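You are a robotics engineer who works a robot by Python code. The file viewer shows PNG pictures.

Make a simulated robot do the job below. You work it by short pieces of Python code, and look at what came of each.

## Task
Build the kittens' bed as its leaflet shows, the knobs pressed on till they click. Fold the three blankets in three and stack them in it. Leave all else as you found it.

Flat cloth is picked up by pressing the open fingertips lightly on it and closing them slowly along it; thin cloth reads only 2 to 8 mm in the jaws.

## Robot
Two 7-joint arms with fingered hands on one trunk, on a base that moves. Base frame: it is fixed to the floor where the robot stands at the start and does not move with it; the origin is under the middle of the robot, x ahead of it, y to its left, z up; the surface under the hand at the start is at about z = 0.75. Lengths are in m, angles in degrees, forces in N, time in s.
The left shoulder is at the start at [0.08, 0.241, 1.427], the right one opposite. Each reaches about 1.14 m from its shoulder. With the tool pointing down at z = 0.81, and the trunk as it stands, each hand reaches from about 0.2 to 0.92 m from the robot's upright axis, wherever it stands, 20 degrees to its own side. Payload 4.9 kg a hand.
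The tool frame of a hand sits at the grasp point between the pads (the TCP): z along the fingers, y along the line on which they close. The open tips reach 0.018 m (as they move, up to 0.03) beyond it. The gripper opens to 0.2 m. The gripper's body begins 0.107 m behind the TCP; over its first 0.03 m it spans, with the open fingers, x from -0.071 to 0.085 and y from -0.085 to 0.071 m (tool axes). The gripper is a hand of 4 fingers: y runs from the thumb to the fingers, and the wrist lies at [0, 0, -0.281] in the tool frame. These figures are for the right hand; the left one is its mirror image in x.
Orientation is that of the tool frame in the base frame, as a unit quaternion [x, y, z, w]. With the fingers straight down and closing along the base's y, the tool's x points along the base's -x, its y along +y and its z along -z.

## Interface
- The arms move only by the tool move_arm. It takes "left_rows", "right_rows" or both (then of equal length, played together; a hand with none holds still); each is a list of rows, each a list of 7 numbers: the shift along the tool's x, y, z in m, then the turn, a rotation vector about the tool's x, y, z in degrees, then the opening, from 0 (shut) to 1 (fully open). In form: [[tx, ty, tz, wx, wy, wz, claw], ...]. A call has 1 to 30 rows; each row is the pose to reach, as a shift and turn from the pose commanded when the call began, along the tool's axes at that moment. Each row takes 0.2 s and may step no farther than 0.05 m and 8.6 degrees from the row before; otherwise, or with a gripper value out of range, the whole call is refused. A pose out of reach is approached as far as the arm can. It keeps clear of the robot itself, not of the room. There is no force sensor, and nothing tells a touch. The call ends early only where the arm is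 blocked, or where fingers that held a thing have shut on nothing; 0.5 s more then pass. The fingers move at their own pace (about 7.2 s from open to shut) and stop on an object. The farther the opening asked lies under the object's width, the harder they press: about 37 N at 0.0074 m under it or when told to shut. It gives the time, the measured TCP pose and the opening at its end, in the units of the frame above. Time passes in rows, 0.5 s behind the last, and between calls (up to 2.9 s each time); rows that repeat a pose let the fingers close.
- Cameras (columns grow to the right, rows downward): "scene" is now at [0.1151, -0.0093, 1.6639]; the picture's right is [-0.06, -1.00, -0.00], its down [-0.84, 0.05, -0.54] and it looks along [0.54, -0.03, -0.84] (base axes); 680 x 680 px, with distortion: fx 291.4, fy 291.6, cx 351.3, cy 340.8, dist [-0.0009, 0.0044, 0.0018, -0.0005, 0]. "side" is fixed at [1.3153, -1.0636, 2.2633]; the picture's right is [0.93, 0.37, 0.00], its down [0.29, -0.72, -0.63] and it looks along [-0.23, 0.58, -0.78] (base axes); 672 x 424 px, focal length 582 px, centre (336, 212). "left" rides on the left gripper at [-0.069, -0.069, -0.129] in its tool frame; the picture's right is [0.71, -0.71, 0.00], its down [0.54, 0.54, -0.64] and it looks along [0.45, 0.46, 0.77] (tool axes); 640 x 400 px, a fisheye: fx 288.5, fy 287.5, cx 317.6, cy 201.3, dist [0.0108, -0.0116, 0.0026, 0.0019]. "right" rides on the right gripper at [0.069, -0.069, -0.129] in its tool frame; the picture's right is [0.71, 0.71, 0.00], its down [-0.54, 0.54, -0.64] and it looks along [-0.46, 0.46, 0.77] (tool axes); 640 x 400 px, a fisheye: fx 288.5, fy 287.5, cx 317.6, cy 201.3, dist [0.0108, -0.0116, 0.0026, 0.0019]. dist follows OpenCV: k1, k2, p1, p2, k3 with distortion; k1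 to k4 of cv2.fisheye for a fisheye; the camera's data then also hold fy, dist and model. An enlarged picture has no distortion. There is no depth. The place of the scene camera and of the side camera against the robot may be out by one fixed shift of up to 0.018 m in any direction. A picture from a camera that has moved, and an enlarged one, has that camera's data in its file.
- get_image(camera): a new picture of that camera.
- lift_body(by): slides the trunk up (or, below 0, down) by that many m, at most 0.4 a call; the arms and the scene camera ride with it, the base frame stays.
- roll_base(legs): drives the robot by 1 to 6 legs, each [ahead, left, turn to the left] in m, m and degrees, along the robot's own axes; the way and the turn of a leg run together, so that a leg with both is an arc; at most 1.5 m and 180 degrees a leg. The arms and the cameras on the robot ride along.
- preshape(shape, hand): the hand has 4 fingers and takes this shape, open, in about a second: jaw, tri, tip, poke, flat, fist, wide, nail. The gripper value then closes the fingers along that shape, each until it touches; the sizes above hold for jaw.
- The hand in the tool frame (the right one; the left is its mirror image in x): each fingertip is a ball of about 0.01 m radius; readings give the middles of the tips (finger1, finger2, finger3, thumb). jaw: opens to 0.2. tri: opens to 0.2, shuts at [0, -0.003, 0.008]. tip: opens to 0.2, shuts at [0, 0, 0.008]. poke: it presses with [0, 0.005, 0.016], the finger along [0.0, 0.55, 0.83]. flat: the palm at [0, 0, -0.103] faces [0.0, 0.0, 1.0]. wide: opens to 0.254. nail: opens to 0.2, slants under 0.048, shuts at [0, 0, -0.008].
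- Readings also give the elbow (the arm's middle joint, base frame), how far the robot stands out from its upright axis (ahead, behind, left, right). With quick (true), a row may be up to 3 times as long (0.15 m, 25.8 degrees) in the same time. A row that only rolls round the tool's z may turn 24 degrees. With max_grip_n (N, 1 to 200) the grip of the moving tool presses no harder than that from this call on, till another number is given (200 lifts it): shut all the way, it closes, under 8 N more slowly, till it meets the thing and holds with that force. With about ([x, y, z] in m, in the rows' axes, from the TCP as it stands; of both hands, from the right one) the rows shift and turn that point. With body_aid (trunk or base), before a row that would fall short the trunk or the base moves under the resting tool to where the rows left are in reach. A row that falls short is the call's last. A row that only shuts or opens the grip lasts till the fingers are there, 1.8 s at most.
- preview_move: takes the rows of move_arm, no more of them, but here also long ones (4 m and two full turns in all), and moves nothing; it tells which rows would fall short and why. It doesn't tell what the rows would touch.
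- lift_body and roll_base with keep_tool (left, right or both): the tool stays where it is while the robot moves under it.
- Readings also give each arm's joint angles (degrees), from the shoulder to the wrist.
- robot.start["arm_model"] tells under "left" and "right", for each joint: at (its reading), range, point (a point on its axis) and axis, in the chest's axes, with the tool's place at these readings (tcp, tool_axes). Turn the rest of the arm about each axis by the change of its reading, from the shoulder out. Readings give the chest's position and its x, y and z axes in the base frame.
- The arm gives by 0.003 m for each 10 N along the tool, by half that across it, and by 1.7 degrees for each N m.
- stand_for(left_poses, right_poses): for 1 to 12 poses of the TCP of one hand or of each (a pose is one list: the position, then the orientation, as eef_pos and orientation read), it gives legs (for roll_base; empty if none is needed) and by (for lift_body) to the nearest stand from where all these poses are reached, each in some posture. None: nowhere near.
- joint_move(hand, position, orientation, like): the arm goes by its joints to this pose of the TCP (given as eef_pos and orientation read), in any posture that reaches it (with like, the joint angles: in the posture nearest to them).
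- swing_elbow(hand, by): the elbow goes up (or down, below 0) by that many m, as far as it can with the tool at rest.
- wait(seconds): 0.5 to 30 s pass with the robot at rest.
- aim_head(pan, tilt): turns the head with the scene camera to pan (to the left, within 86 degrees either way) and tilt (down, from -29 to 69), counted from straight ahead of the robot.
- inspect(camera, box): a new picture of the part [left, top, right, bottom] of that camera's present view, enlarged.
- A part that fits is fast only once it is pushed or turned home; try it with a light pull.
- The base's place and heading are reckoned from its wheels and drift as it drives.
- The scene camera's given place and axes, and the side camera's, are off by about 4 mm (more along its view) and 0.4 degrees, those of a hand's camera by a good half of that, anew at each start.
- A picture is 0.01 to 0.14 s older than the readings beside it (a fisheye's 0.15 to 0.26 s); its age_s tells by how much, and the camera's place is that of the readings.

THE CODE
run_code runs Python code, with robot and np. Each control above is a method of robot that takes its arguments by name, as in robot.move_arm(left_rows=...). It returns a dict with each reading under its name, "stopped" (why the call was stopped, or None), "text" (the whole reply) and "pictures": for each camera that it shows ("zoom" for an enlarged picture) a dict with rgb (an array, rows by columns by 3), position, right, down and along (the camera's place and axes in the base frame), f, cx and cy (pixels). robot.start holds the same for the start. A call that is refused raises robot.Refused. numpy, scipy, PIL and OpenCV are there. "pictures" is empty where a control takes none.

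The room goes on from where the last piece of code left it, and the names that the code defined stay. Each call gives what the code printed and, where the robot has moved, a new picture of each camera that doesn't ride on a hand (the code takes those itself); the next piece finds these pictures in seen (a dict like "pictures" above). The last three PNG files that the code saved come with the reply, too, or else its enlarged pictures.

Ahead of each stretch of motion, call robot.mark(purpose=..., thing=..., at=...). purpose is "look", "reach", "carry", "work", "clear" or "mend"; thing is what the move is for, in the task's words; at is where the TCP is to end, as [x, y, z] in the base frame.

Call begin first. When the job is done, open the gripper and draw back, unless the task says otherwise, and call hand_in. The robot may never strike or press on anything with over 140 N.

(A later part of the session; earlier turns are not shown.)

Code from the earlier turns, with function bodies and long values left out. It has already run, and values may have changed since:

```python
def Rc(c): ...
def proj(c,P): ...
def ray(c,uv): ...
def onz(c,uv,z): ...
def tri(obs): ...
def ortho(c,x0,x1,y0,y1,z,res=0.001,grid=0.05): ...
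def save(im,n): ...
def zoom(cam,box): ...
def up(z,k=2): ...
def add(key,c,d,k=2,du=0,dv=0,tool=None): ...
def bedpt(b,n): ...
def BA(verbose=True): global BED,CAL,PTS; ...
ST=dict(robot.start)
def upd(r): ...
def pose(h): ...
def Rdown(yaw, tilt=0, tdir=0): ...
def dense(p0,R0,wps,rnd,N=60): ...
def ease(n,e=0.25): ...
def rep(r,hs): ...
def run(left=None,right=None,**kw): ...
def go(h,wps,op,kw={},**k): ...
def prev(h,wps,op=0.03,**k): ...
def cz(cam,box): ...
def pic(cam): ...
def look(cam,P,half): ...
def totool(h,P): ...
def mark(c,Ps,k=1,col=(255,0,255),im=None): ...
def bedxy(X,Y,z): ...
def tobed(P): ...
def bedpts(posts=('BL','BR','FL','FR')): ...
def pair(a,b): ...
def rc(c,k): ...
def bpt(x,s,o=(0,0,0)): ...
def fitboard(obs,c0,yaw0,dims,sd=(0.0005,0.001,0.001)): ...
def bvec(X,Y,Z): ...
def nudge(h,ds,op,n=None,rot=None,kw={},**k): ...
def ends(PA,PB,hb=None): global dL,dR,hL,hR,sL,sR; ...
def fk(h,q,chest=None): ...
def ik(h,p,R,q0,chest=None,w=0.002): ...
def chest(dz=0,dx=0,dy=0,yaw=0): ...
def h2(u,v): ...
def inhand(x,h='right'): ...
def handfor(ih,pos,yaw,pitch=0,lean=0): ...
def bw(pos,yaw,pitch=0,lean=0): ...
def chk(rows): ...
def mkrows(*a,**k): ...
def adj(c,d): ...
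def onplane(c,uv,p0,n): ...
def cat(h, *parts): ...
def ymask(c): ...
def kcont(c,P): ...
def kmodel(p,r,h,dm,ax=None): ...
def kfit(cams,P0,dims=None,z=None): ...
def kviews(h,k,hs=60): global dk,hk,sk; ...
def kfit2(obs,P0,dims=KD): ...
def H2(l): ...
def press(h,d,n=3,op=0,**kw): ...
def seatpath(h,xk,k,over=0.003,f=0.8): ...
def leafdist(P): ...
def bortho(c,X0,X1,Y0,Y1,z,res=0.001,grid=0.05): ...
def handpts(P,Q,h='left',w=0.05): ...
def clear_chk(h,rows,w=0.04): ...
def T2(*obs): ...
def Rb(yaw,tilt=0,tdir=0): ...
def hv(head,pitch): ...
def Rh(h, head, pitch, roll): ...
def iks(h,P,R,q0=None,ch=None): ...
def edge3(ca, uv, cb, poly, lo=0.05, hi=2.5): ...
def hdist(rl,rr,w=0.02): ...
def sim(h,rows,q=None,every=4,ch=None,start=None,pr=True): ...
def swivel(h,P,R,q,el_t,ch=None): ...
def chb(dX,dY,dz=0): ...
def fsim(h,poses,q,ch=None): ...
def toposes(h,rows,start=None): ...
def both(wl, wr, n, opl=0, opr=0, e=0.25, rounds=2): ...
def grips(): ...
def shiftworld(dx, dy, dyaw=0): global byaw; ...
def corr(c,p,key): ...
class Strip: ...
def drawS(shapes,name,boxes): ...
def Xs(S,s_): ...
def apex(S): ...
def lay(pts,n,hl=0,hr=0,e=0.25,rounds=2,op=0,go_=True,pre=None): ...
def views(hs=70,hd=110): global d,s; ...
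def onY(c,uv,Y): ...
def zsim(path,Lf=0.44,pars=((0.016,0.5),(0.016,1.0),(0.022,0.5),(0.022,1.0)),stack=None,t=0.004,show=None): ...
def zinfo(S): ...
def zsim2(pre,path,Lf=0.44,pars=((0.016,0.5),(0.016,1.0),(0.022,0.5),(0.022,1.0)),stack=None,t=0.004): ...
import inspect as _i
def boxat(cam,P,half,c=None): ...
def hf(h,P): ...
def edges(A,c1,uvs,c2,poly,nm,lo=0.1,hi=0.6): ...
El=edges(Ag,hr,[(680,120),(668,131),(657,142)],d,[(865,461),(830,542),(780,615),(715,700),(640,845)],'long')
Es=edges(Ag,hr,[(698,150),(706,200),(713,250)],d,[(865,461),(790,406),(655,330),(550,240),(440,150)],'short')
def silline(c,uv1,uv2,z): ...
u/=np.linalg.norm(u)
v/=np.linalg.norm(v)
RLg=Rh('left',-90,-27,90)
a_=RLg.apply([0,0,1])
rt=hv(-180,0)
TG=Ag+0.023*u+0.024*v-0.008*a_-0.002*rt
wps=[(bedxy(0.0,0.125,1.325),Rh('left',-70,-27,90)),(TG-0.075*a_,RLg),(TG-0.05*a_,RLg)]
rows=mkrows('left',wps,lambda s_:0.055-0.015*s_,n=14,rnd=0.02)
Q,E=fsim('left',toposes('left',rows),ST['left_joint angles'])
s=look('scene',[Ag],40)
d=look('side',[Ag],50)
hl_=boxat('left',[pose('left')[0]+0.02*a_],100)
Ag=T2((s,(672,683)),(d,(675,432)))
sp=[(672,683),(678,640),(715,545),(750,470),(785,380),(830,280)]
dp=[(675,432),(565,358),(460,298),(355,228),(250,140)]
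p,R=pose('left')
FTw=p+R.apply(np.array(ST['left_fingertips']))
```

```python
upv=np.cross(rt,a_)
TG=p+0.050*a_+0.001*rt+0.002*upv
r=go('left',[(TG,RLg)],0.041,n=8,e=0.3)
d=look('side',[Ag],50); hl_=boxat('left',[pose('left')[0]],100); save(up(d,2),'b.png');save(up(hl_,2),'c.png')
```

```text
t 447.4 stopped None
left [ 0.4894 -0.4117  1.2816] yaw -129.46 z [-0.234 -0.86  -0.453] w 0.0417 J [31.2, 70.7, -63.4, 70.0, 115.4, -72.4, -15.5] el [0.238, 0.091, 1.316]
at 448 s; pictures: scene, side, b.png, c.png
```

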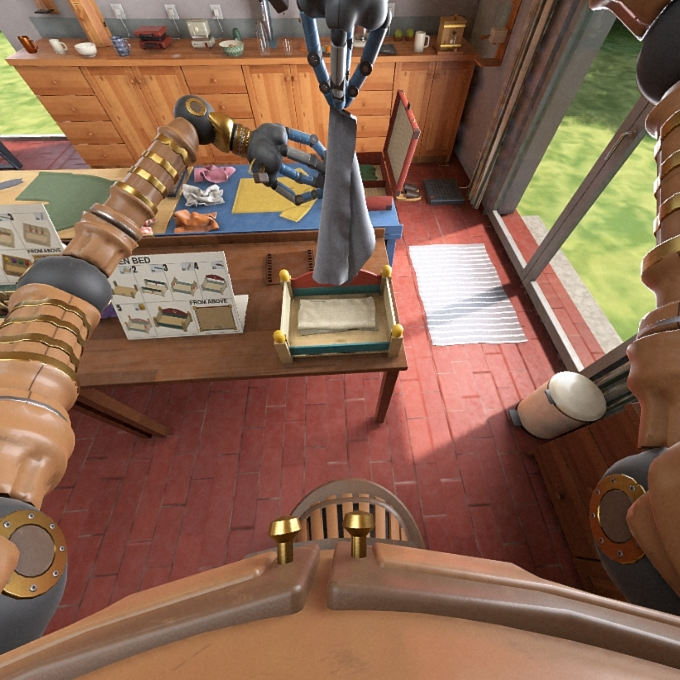

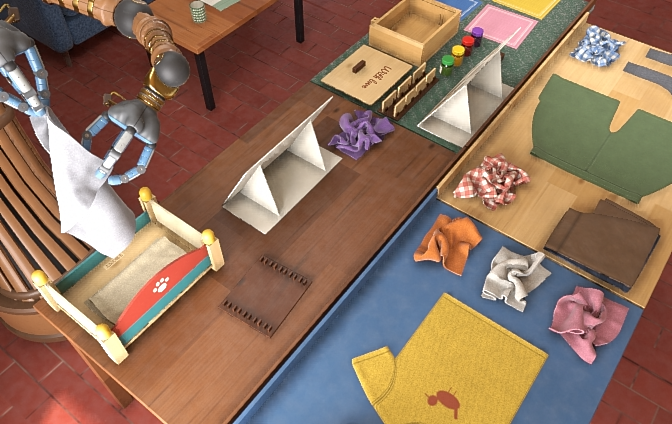

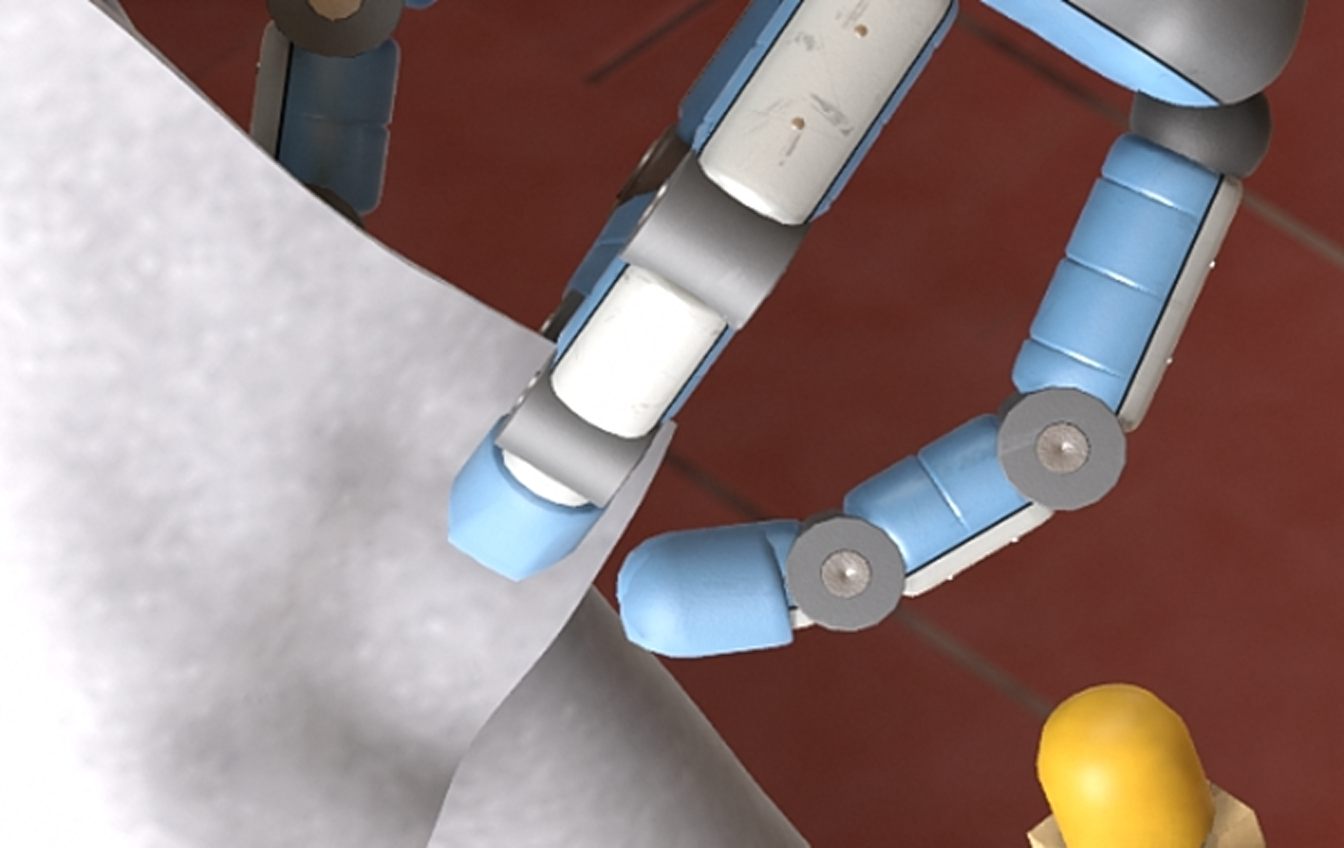

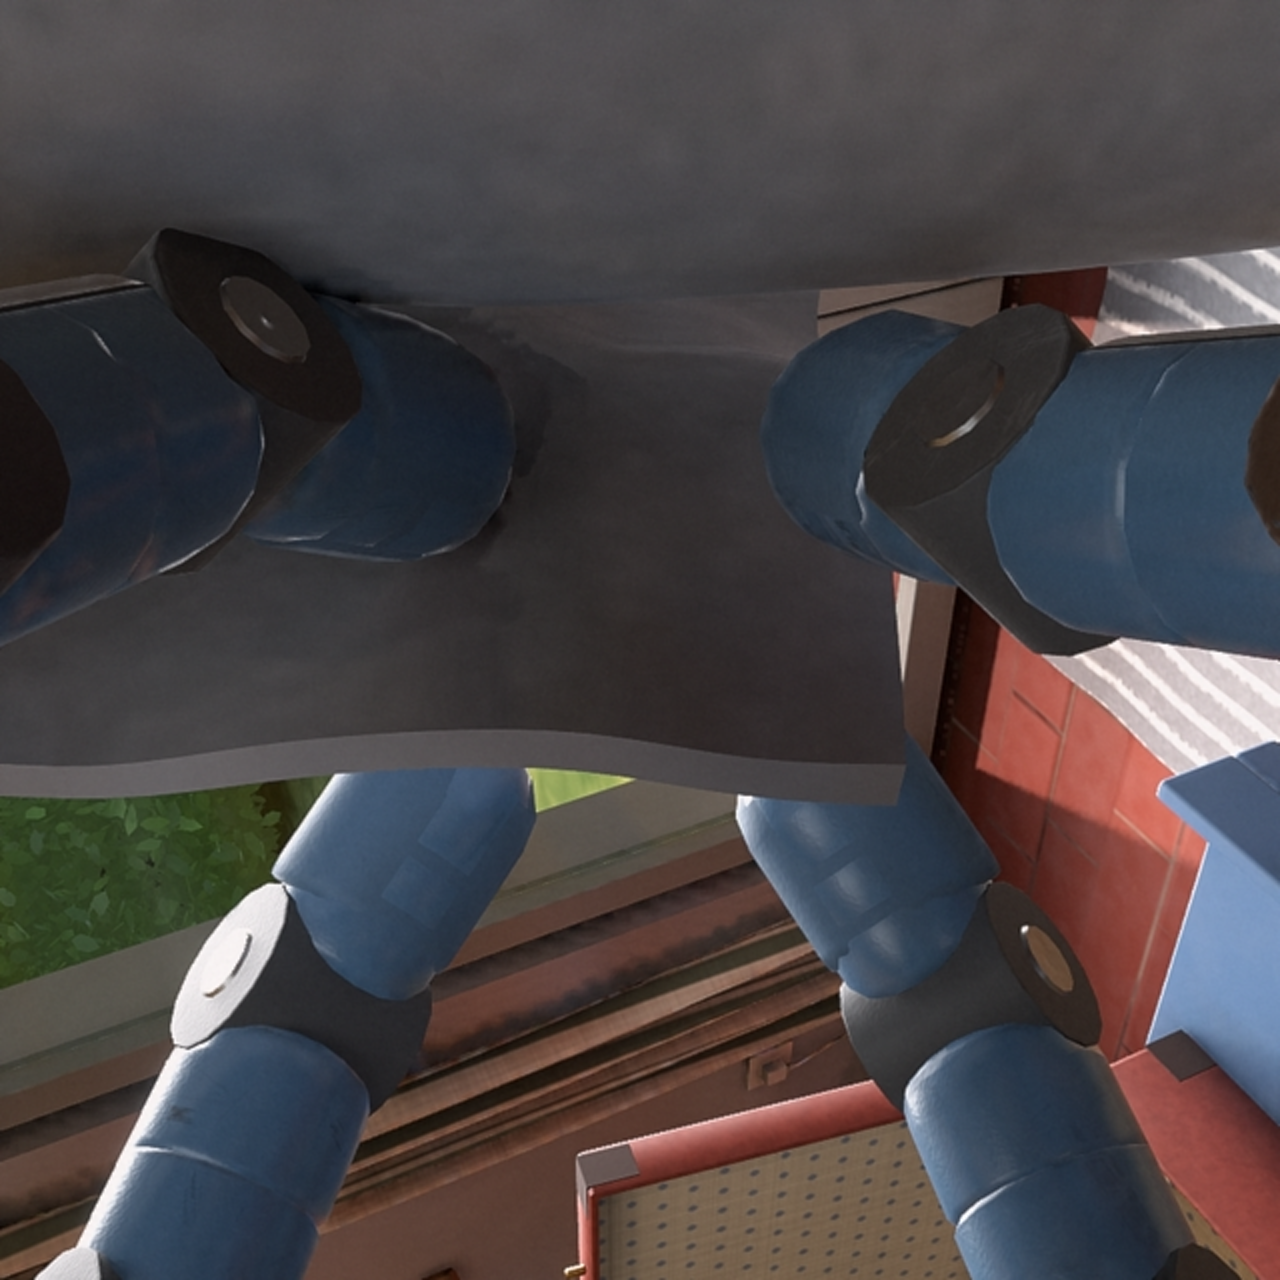

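```python
r=run(left=[[0,0,0,0,0,0,0.0]]*2,max_grip_n=20)
hl_=boxat('left',[pose('left')[0]],100); save(up(hl_,1),'c.png')
wl=[(bedxy(0.02,0.075,1.33),Rh('left',-50,-35,130)),(bedxy(-0.05,0.104,1.39),Rh('left',0,-55,180))]
wr=[(bedxy(-0.025,-0.07,1.435),Rh('right',8,-65,215)),(bedxy(-0.05,-0.104,1.39),Rh('right',0,-55,180))]
rl,rr=both(wl,wr,22,0,0,e=0.25)
```

```text
t 452.9 stopped None
left [ 0.4894 -0.4117  1.2818] yaw -129.46 z [-0.234 -0.86  -0.453] w 0.0 J [31.1, 70.7, -63.4, 70.0, 115.4, -72.3, -15.5] el [0.238, 0.091, 1.316]
step 0.011 4.9
step 0.007 3.7
hands gap 0.044 tcp dist 0.181 0.208 0.208
left err 0.0 [ 49.  82. -74. 112.  74. -59.  18.] [ 41. 106. -77. 116.  76. -86.  32.]
right err 0.0 [ 36. 105. -73. 102.  85. -91.  46.] [ 42. 105. -77. 116.  75. -86.  31.]
at 453 s; pictures: scene, side, c.png
```

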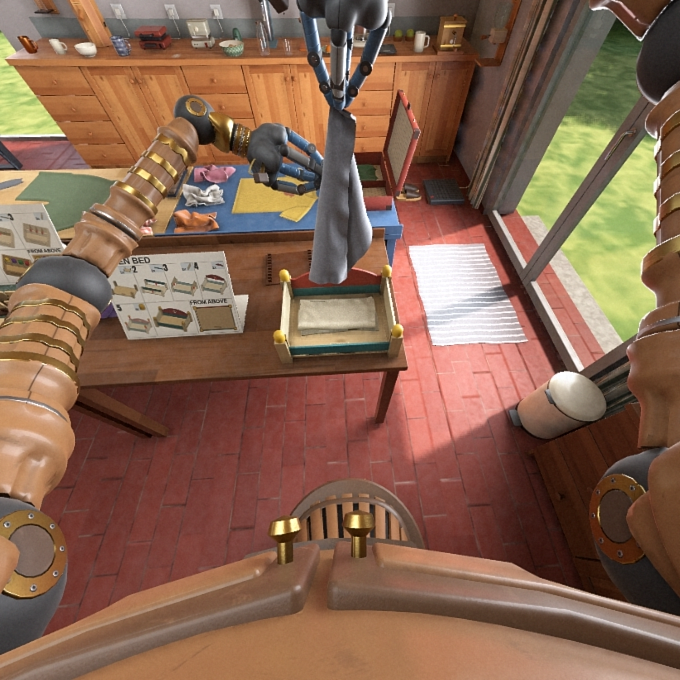

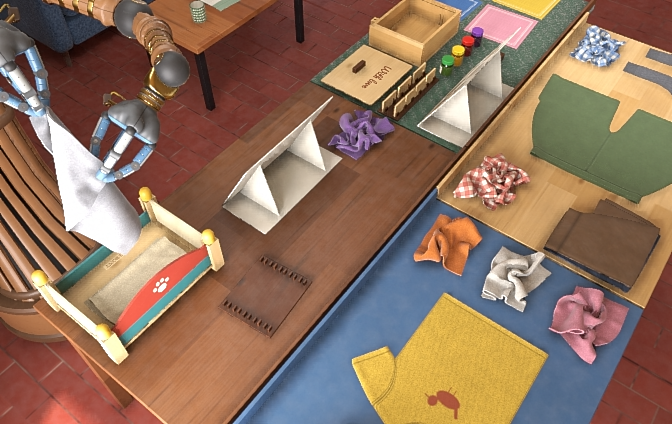

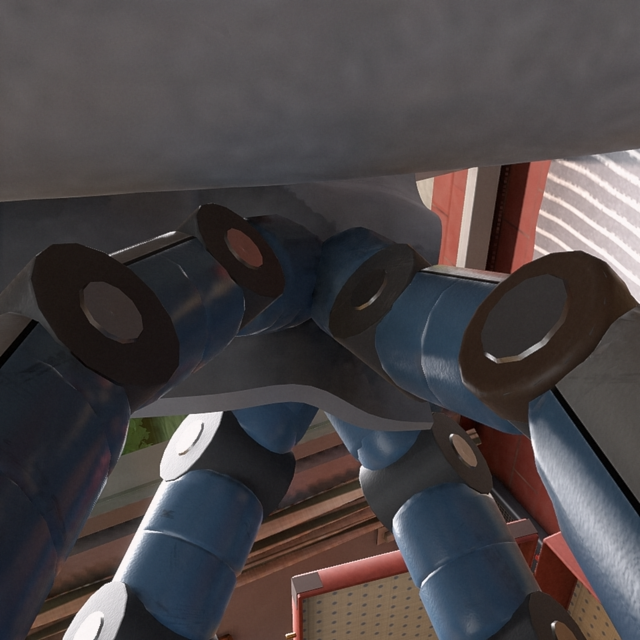

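```python
robot.mark(purpose='work',thing='gray blanket',at=[float(x) for x in wl[-1][0]])
r=run(left=rl,right=rr)
pc=bedxy(-0.03,0,1.2)
s=look('scene',[pc],115); d=look('side',[pc],130); save(up(s,2),'a.png');save(up(d,2),'b.png');grips()
```

```text
t 458.6 stopped None
left [ 0.4005 -0.2939  1.3895] yaw -156.23 z [ 0.557 -0.153 -0.817] w 0.0 J [41.5, 105.5, -76.6, 116.5, 75.2, -86.6, 32.1] el [0.219, 0.163, 1.575]
right [ 0.3462 -0.4938  1.3899] yaw -54.63 z [ 0.552 -0.151 -0.82 ] w 0.0 J [41.9, 105.8, -76.7, 116.4, 75.7, -86.3, 32.0] el [-0.045, -0.793, 1.577]
at 461 s; pictures: scene, side, a.png, b.png, g.png
```

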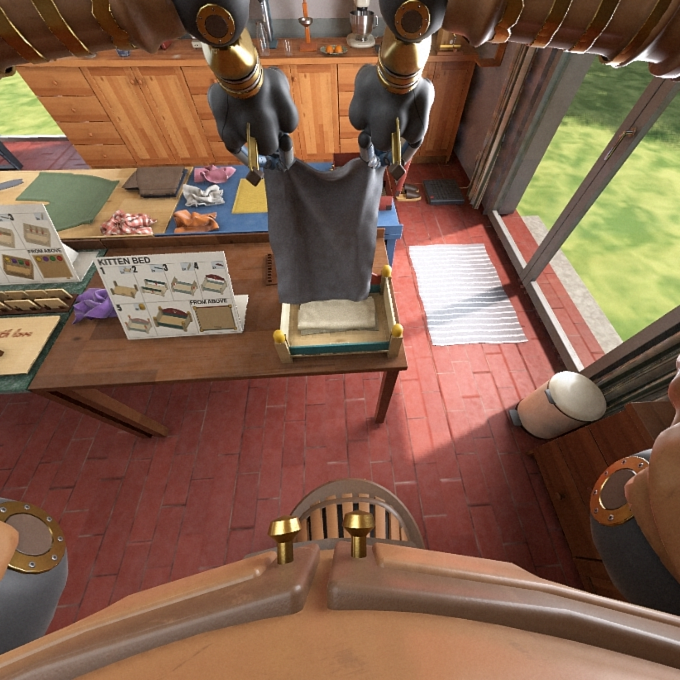

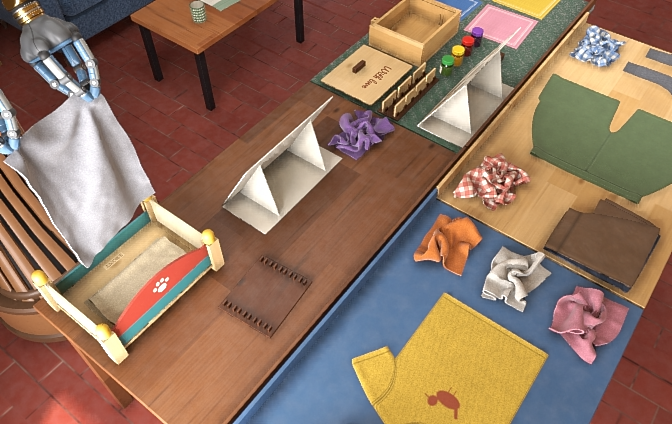

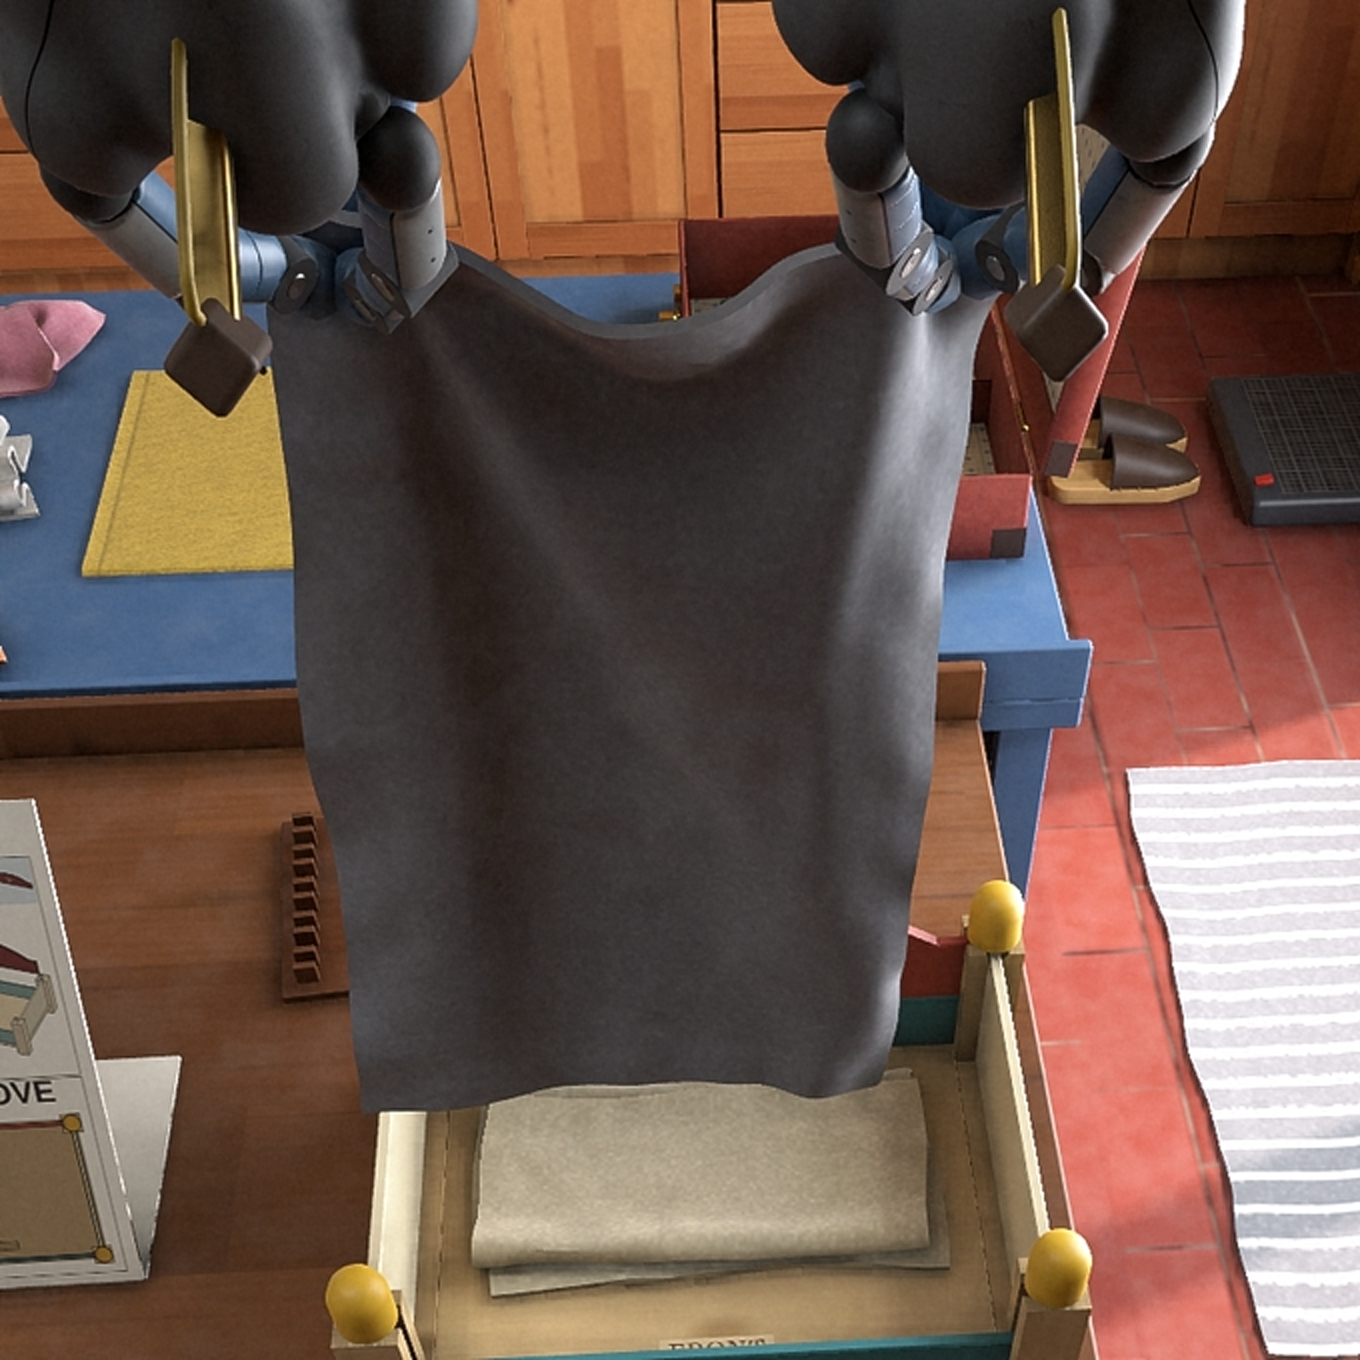

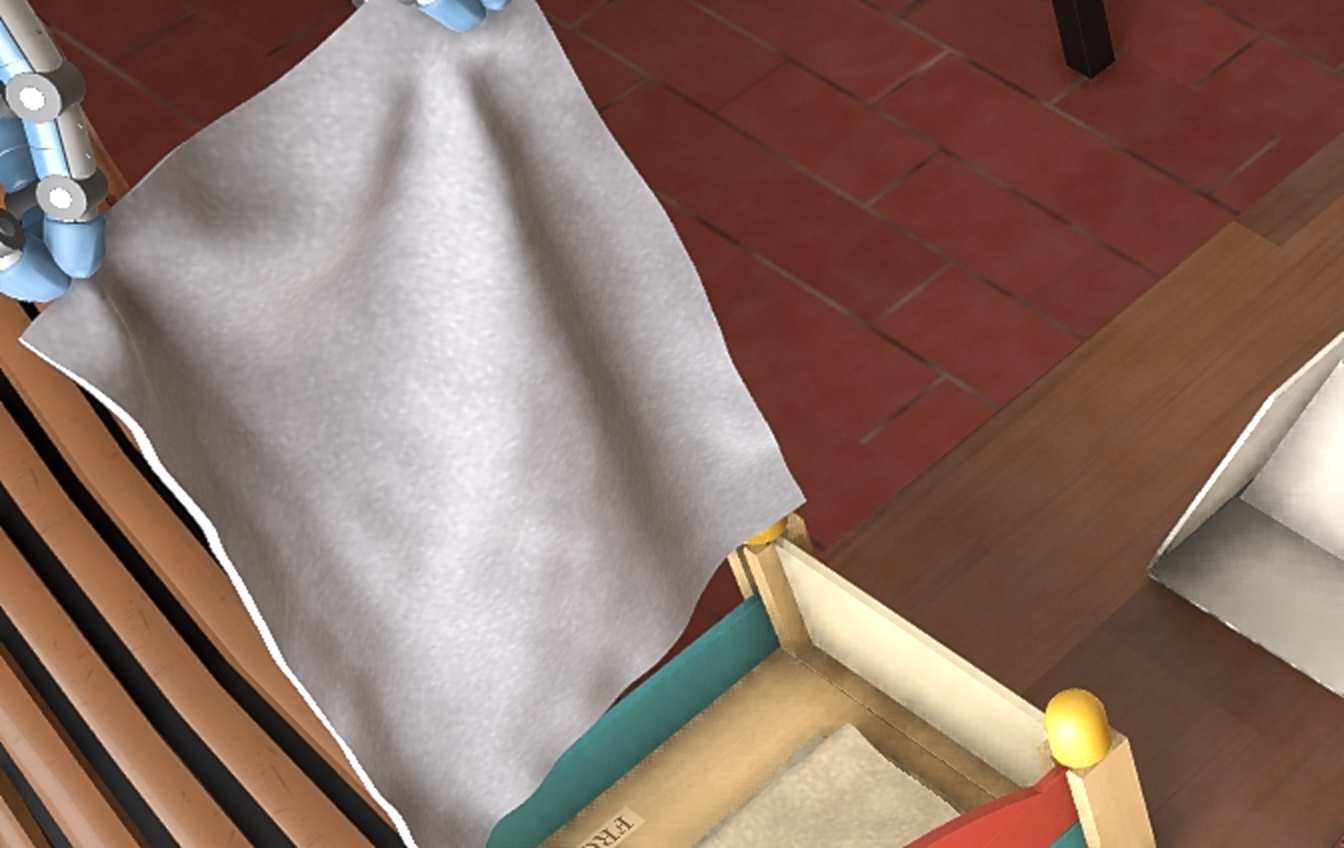

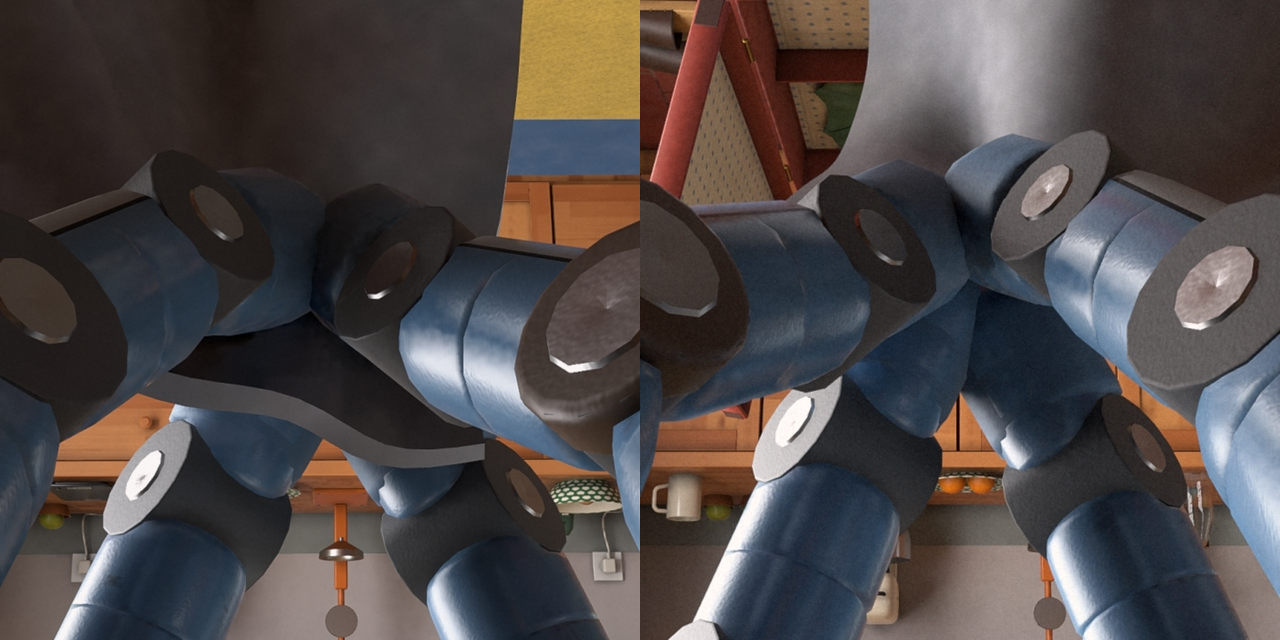

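```python
s=look('scene',[pc],115); d=look('side',[pc-[0,0,0.02]],170); save(up(s,2),'a.png');save(up(d,2),'b.png')
```

```text
at 461 s; pictures: a.png, b.png
```

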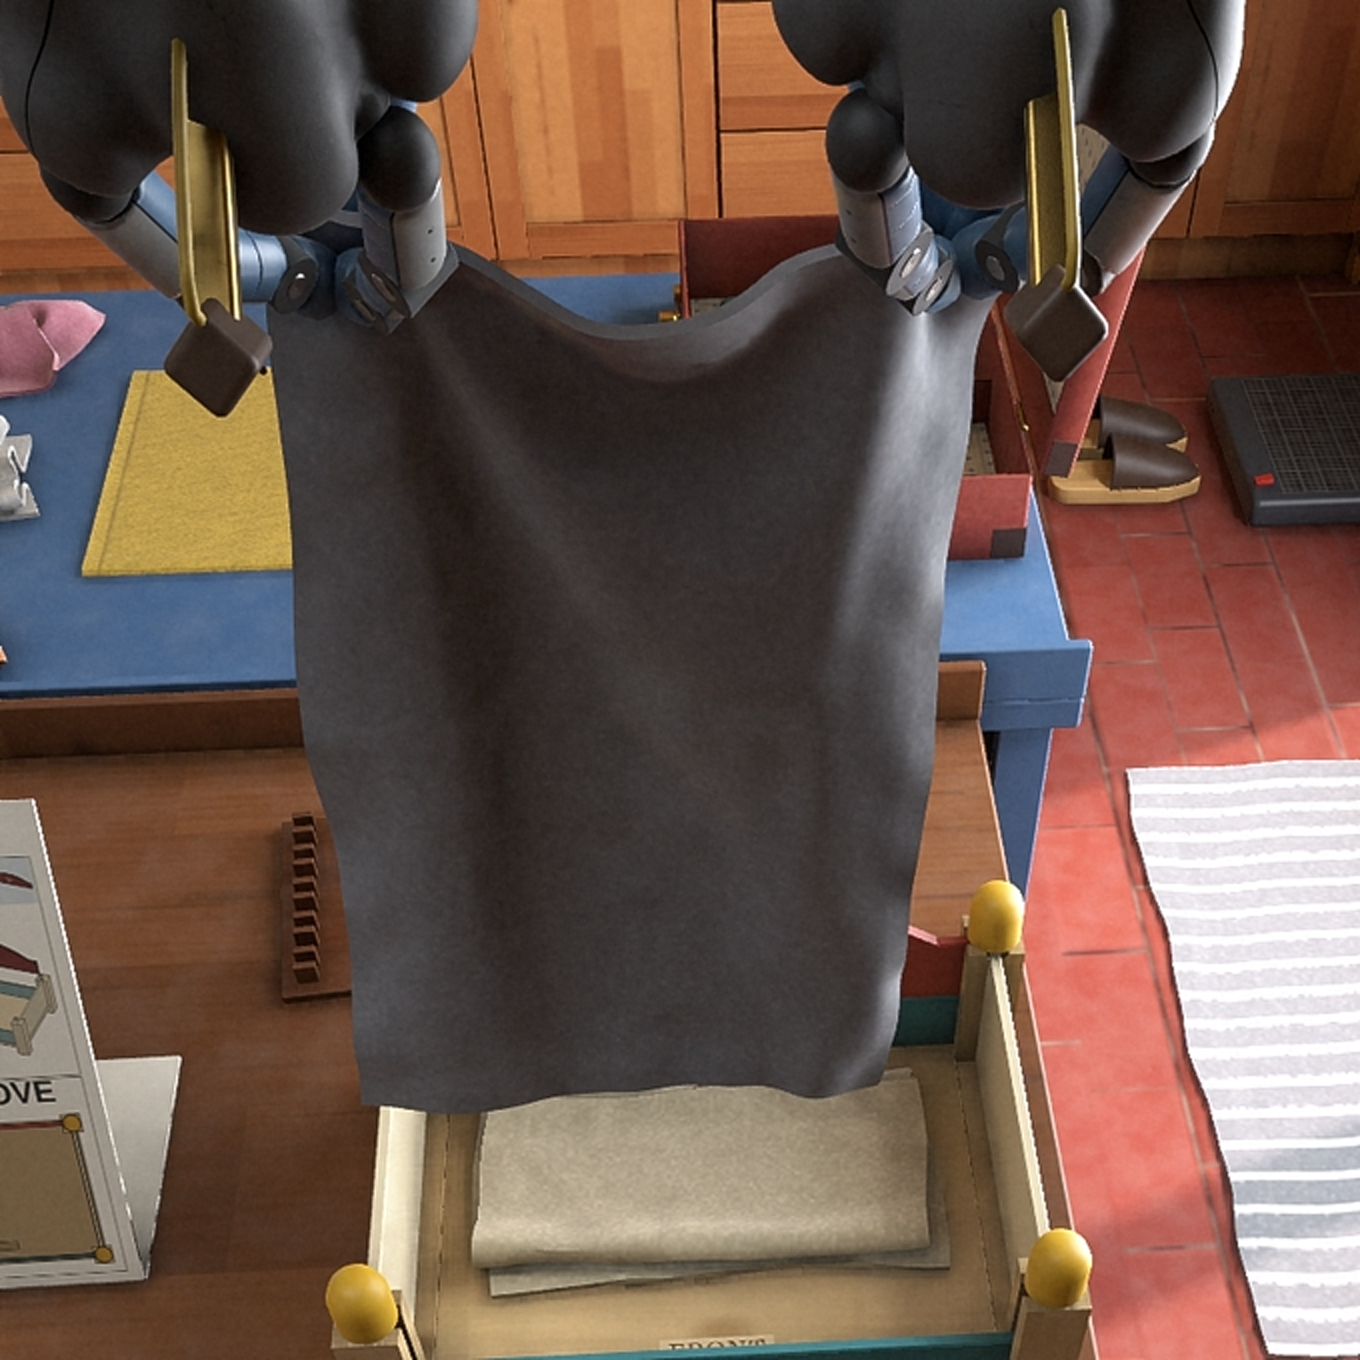

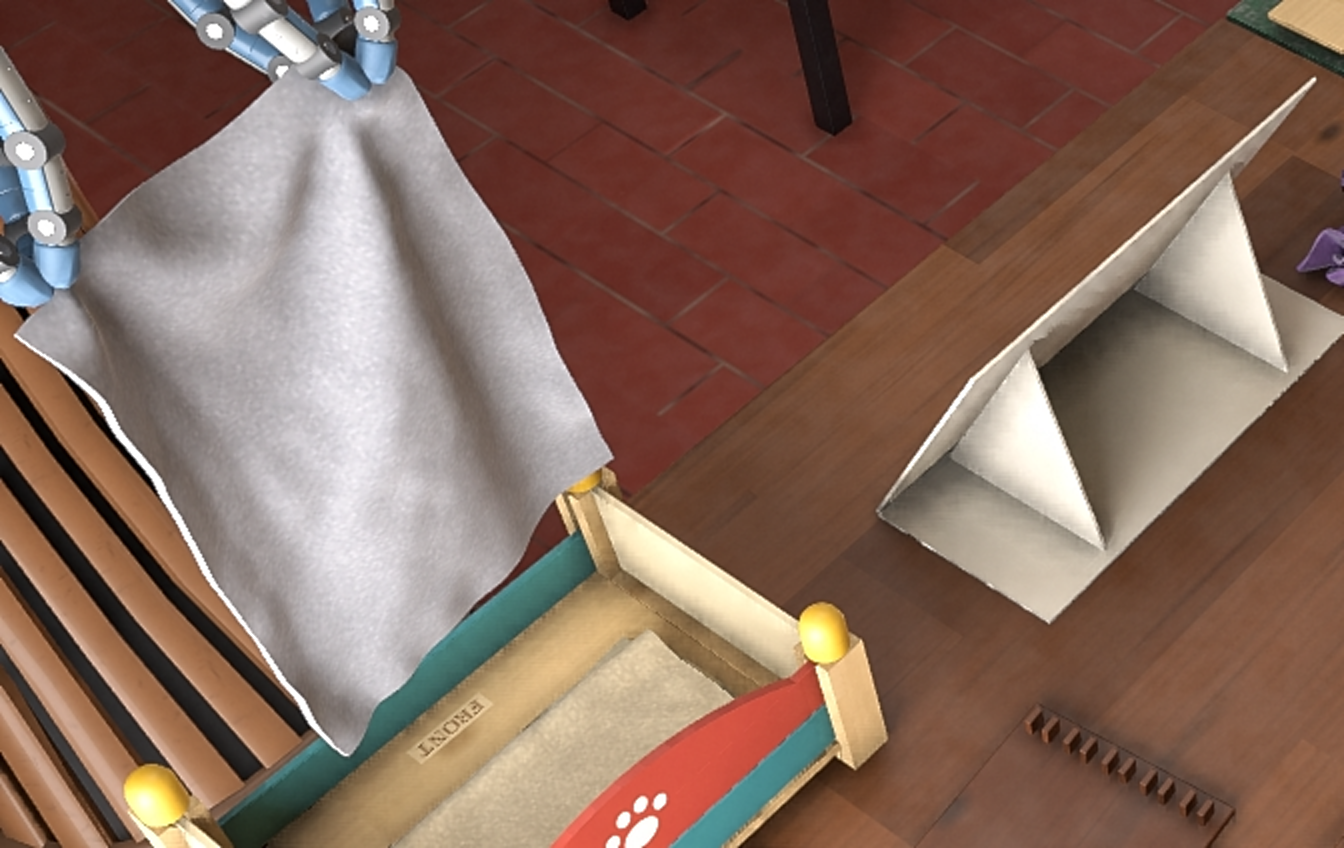

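```python
BLc=T2((s,(363,1104)),(d,(613,457)));BRc=T2((s,(880,1086)),(d,(348,756)))
poly=[(80,238),(135,190),(190,152),(245,112),(275,80)]
top=[pose('left')[0]+0.008*pose('left')[1].apply([0,0,1])]
for uv in [(460,250),(530,290),(590,320),(650,326),(710,313),(770,272),(830,245)]: top.append(edge3(s,uv,d,poly,0.5,1.2))
top.append(pose('right')[0]+0.008*pose('right')[1].apply([0,0,1]))
top=np.array(top);print('top len',np.linalg.norm(np.diff(top,axis=0),axis=1).sum(),'hem',np.linalg.norm(BLc-BRc))
for uv in [(450,1113),(560,1095),(700,1085),(820,1098)]: edge3(s,uv,d,[(613,457),(560,495),(520,565),(460,620),(400,690),(375,712),(348,756)],0.5,1.4)
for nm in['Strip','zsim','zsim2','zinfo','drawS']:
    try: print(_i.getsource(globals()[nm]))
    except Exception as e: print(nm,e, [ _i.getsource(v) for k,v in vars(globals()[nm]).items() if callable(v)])
```

```text
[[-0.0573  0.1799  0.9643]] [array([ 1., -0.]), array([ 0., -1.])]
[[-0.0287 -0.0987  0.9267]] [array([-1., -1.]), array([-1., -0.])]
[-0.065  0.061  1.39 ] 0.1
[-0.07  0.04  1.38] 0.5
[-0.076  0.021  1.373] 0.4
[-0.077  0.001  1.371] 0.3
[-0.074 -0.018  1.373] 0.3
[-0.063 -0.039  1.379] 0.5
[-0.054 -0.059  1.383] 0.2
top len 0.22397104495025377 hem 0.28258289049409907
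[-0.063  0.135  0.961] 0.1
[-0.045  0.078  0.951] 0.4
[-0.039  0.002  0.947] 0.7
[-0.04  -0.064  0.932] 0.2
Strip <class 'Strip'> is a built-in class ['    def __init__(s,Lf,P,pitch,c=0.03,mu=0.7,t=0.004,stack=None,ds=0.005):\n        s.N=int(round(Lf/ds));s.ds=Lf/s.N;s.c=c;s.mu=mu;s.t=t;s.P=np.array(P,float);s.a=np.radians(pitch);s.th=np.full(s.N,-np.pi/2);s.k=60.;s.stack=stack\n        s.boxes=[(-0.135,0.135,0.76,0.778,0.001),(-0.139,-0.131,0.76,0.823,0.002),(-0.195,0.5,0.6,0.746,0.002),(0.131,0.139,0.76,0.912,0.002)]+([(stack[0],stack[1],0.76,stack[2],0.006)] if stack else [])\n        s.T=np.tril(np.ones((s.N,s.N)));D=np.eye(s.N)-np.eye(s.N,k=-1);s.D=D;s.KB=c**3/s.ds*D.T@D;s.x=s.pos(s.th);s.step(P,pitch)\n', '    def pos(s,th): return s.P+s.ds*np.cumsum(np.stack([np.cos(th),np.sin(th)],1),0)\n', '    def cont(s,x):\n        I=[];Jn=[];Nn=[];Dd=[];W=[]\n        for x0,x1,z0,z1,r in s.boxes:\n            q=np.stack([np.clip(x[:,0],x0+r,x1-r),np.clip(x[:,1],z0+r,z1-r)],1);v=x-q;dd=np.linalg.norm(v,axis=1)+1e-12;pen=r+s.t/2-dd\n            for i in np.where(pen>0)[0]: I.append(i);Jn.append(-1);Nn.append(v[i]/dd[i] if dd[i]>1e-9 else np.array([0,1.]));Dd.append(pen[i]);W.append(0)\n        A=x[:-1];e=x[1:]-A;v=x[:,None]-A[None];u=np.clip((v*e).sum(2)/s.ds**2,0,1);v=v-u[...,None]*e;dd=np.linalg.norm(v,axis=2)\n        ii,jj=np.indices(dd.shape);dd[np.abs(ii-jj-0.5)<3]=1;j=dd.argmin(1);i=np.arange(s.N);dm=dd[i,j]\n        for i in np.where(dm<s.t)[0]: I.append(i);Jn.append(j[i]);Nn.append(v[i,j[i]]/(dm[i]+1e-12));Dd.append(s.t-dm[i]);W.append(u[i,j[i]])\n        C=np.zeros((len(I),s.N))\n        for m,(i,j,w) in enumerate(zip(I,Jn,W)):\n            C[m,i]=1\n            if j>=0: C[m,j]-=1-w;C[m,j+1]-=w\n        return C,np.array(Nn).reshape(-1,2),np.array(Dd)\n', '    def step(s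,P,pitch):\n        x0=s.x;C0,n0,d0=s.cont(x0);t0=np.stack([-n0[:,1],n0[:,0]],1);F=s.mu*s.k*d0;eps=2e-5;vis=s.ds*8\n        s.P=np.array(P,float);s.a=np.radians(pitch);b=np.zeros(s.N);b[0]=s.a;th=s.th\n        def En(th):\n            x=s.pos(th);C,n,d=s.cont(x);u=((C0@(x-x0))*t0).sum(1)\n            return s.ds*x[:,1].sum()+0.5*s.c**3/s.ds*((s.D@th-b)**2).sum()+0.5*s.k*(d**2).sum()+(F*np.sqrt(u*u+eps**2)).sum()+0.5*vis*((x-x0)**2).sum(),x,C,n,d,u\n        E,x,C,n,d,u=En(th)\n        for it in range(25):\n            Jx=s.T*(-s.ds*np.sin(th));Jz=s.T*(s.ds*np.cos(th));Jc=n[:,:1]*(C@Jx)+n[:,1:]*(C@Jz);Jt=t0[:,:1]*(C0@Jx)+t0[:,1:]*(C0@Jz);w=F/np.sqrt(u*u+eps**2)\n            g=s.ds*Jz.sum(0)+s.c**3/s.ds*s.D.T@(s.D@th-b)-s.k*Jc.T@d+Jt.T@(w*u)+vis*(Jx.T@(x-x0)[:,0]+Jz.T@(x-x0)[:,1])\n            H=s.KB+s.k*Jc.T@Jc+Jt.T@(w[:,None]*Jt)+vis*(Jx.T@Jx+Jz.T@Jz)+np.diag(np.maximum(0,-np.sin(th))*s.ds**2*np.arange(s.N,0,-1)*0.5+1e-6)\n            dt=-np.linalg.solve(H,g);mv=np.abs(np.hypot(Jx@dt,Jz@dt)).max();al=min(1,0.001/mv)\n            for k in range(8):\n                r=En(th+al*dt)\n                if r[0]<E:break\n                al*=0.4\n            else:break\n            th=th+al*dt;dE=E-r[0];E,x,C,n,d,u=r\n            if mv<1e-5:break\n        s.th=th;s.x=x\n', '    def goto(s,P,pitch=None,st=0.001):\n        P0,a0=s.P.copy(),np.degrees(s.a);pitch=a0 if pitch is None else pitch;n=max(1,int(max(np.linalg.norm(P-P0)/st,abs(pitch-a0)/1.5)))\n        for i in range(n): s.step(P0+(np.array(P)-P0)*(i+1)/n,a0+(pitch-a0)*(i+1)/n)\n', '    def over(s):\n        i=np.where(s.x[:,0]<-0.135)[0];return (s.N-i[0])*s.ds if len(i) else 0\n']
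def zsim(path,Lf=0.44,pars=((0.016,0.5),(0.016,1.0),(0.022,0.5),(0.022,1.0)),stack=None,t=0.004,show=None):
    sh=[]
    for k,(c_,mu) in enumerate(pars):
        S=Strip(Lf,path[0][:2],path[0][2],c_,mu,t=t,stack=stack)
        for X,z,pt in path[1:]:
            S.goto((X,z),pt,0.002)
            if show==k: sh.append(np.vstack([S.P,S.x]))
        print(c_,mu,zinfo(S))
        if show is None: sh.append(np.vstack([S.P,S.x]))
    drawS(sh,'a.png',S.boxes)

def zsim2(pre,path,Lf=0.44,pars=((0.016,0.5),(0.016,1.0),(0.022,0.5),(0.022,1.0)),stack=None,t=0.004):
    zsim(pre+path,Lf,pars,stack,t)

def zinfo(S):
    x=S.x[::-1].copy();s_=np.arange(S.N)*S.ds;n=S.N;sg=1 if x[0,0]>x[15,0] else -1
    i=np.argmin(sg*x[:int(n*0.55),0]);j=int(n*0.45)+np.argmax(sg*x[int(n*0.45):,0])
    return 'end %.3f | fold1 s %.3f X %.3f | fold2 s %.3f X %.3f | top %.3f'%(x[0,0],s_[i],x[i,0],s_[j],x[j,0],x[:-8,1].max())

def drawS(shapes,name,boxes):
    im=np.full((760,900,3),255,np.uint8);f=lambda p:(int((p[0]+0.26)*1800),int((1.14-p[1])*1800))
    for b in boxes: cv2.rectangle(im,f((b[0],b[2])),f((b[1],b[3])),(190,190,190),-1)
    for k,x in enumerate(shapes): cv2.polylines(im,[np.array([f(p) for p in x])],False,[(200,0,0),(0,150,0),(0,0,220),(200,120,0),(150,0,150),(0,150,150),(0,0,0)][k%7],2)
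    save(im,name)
at 461 s; pictures: none, as the robot has not moved
```

```python
dL=look('side',[bedxy(-0.01,0.11,0.80)],36); sL=look('scene',[bedxy(0.0,0.0,0.79)],52); save(up(dL,2),'a.png');save(up(sL,2),'b.png')
```

```text
at 461 s; pictures: a.png, b.png
```

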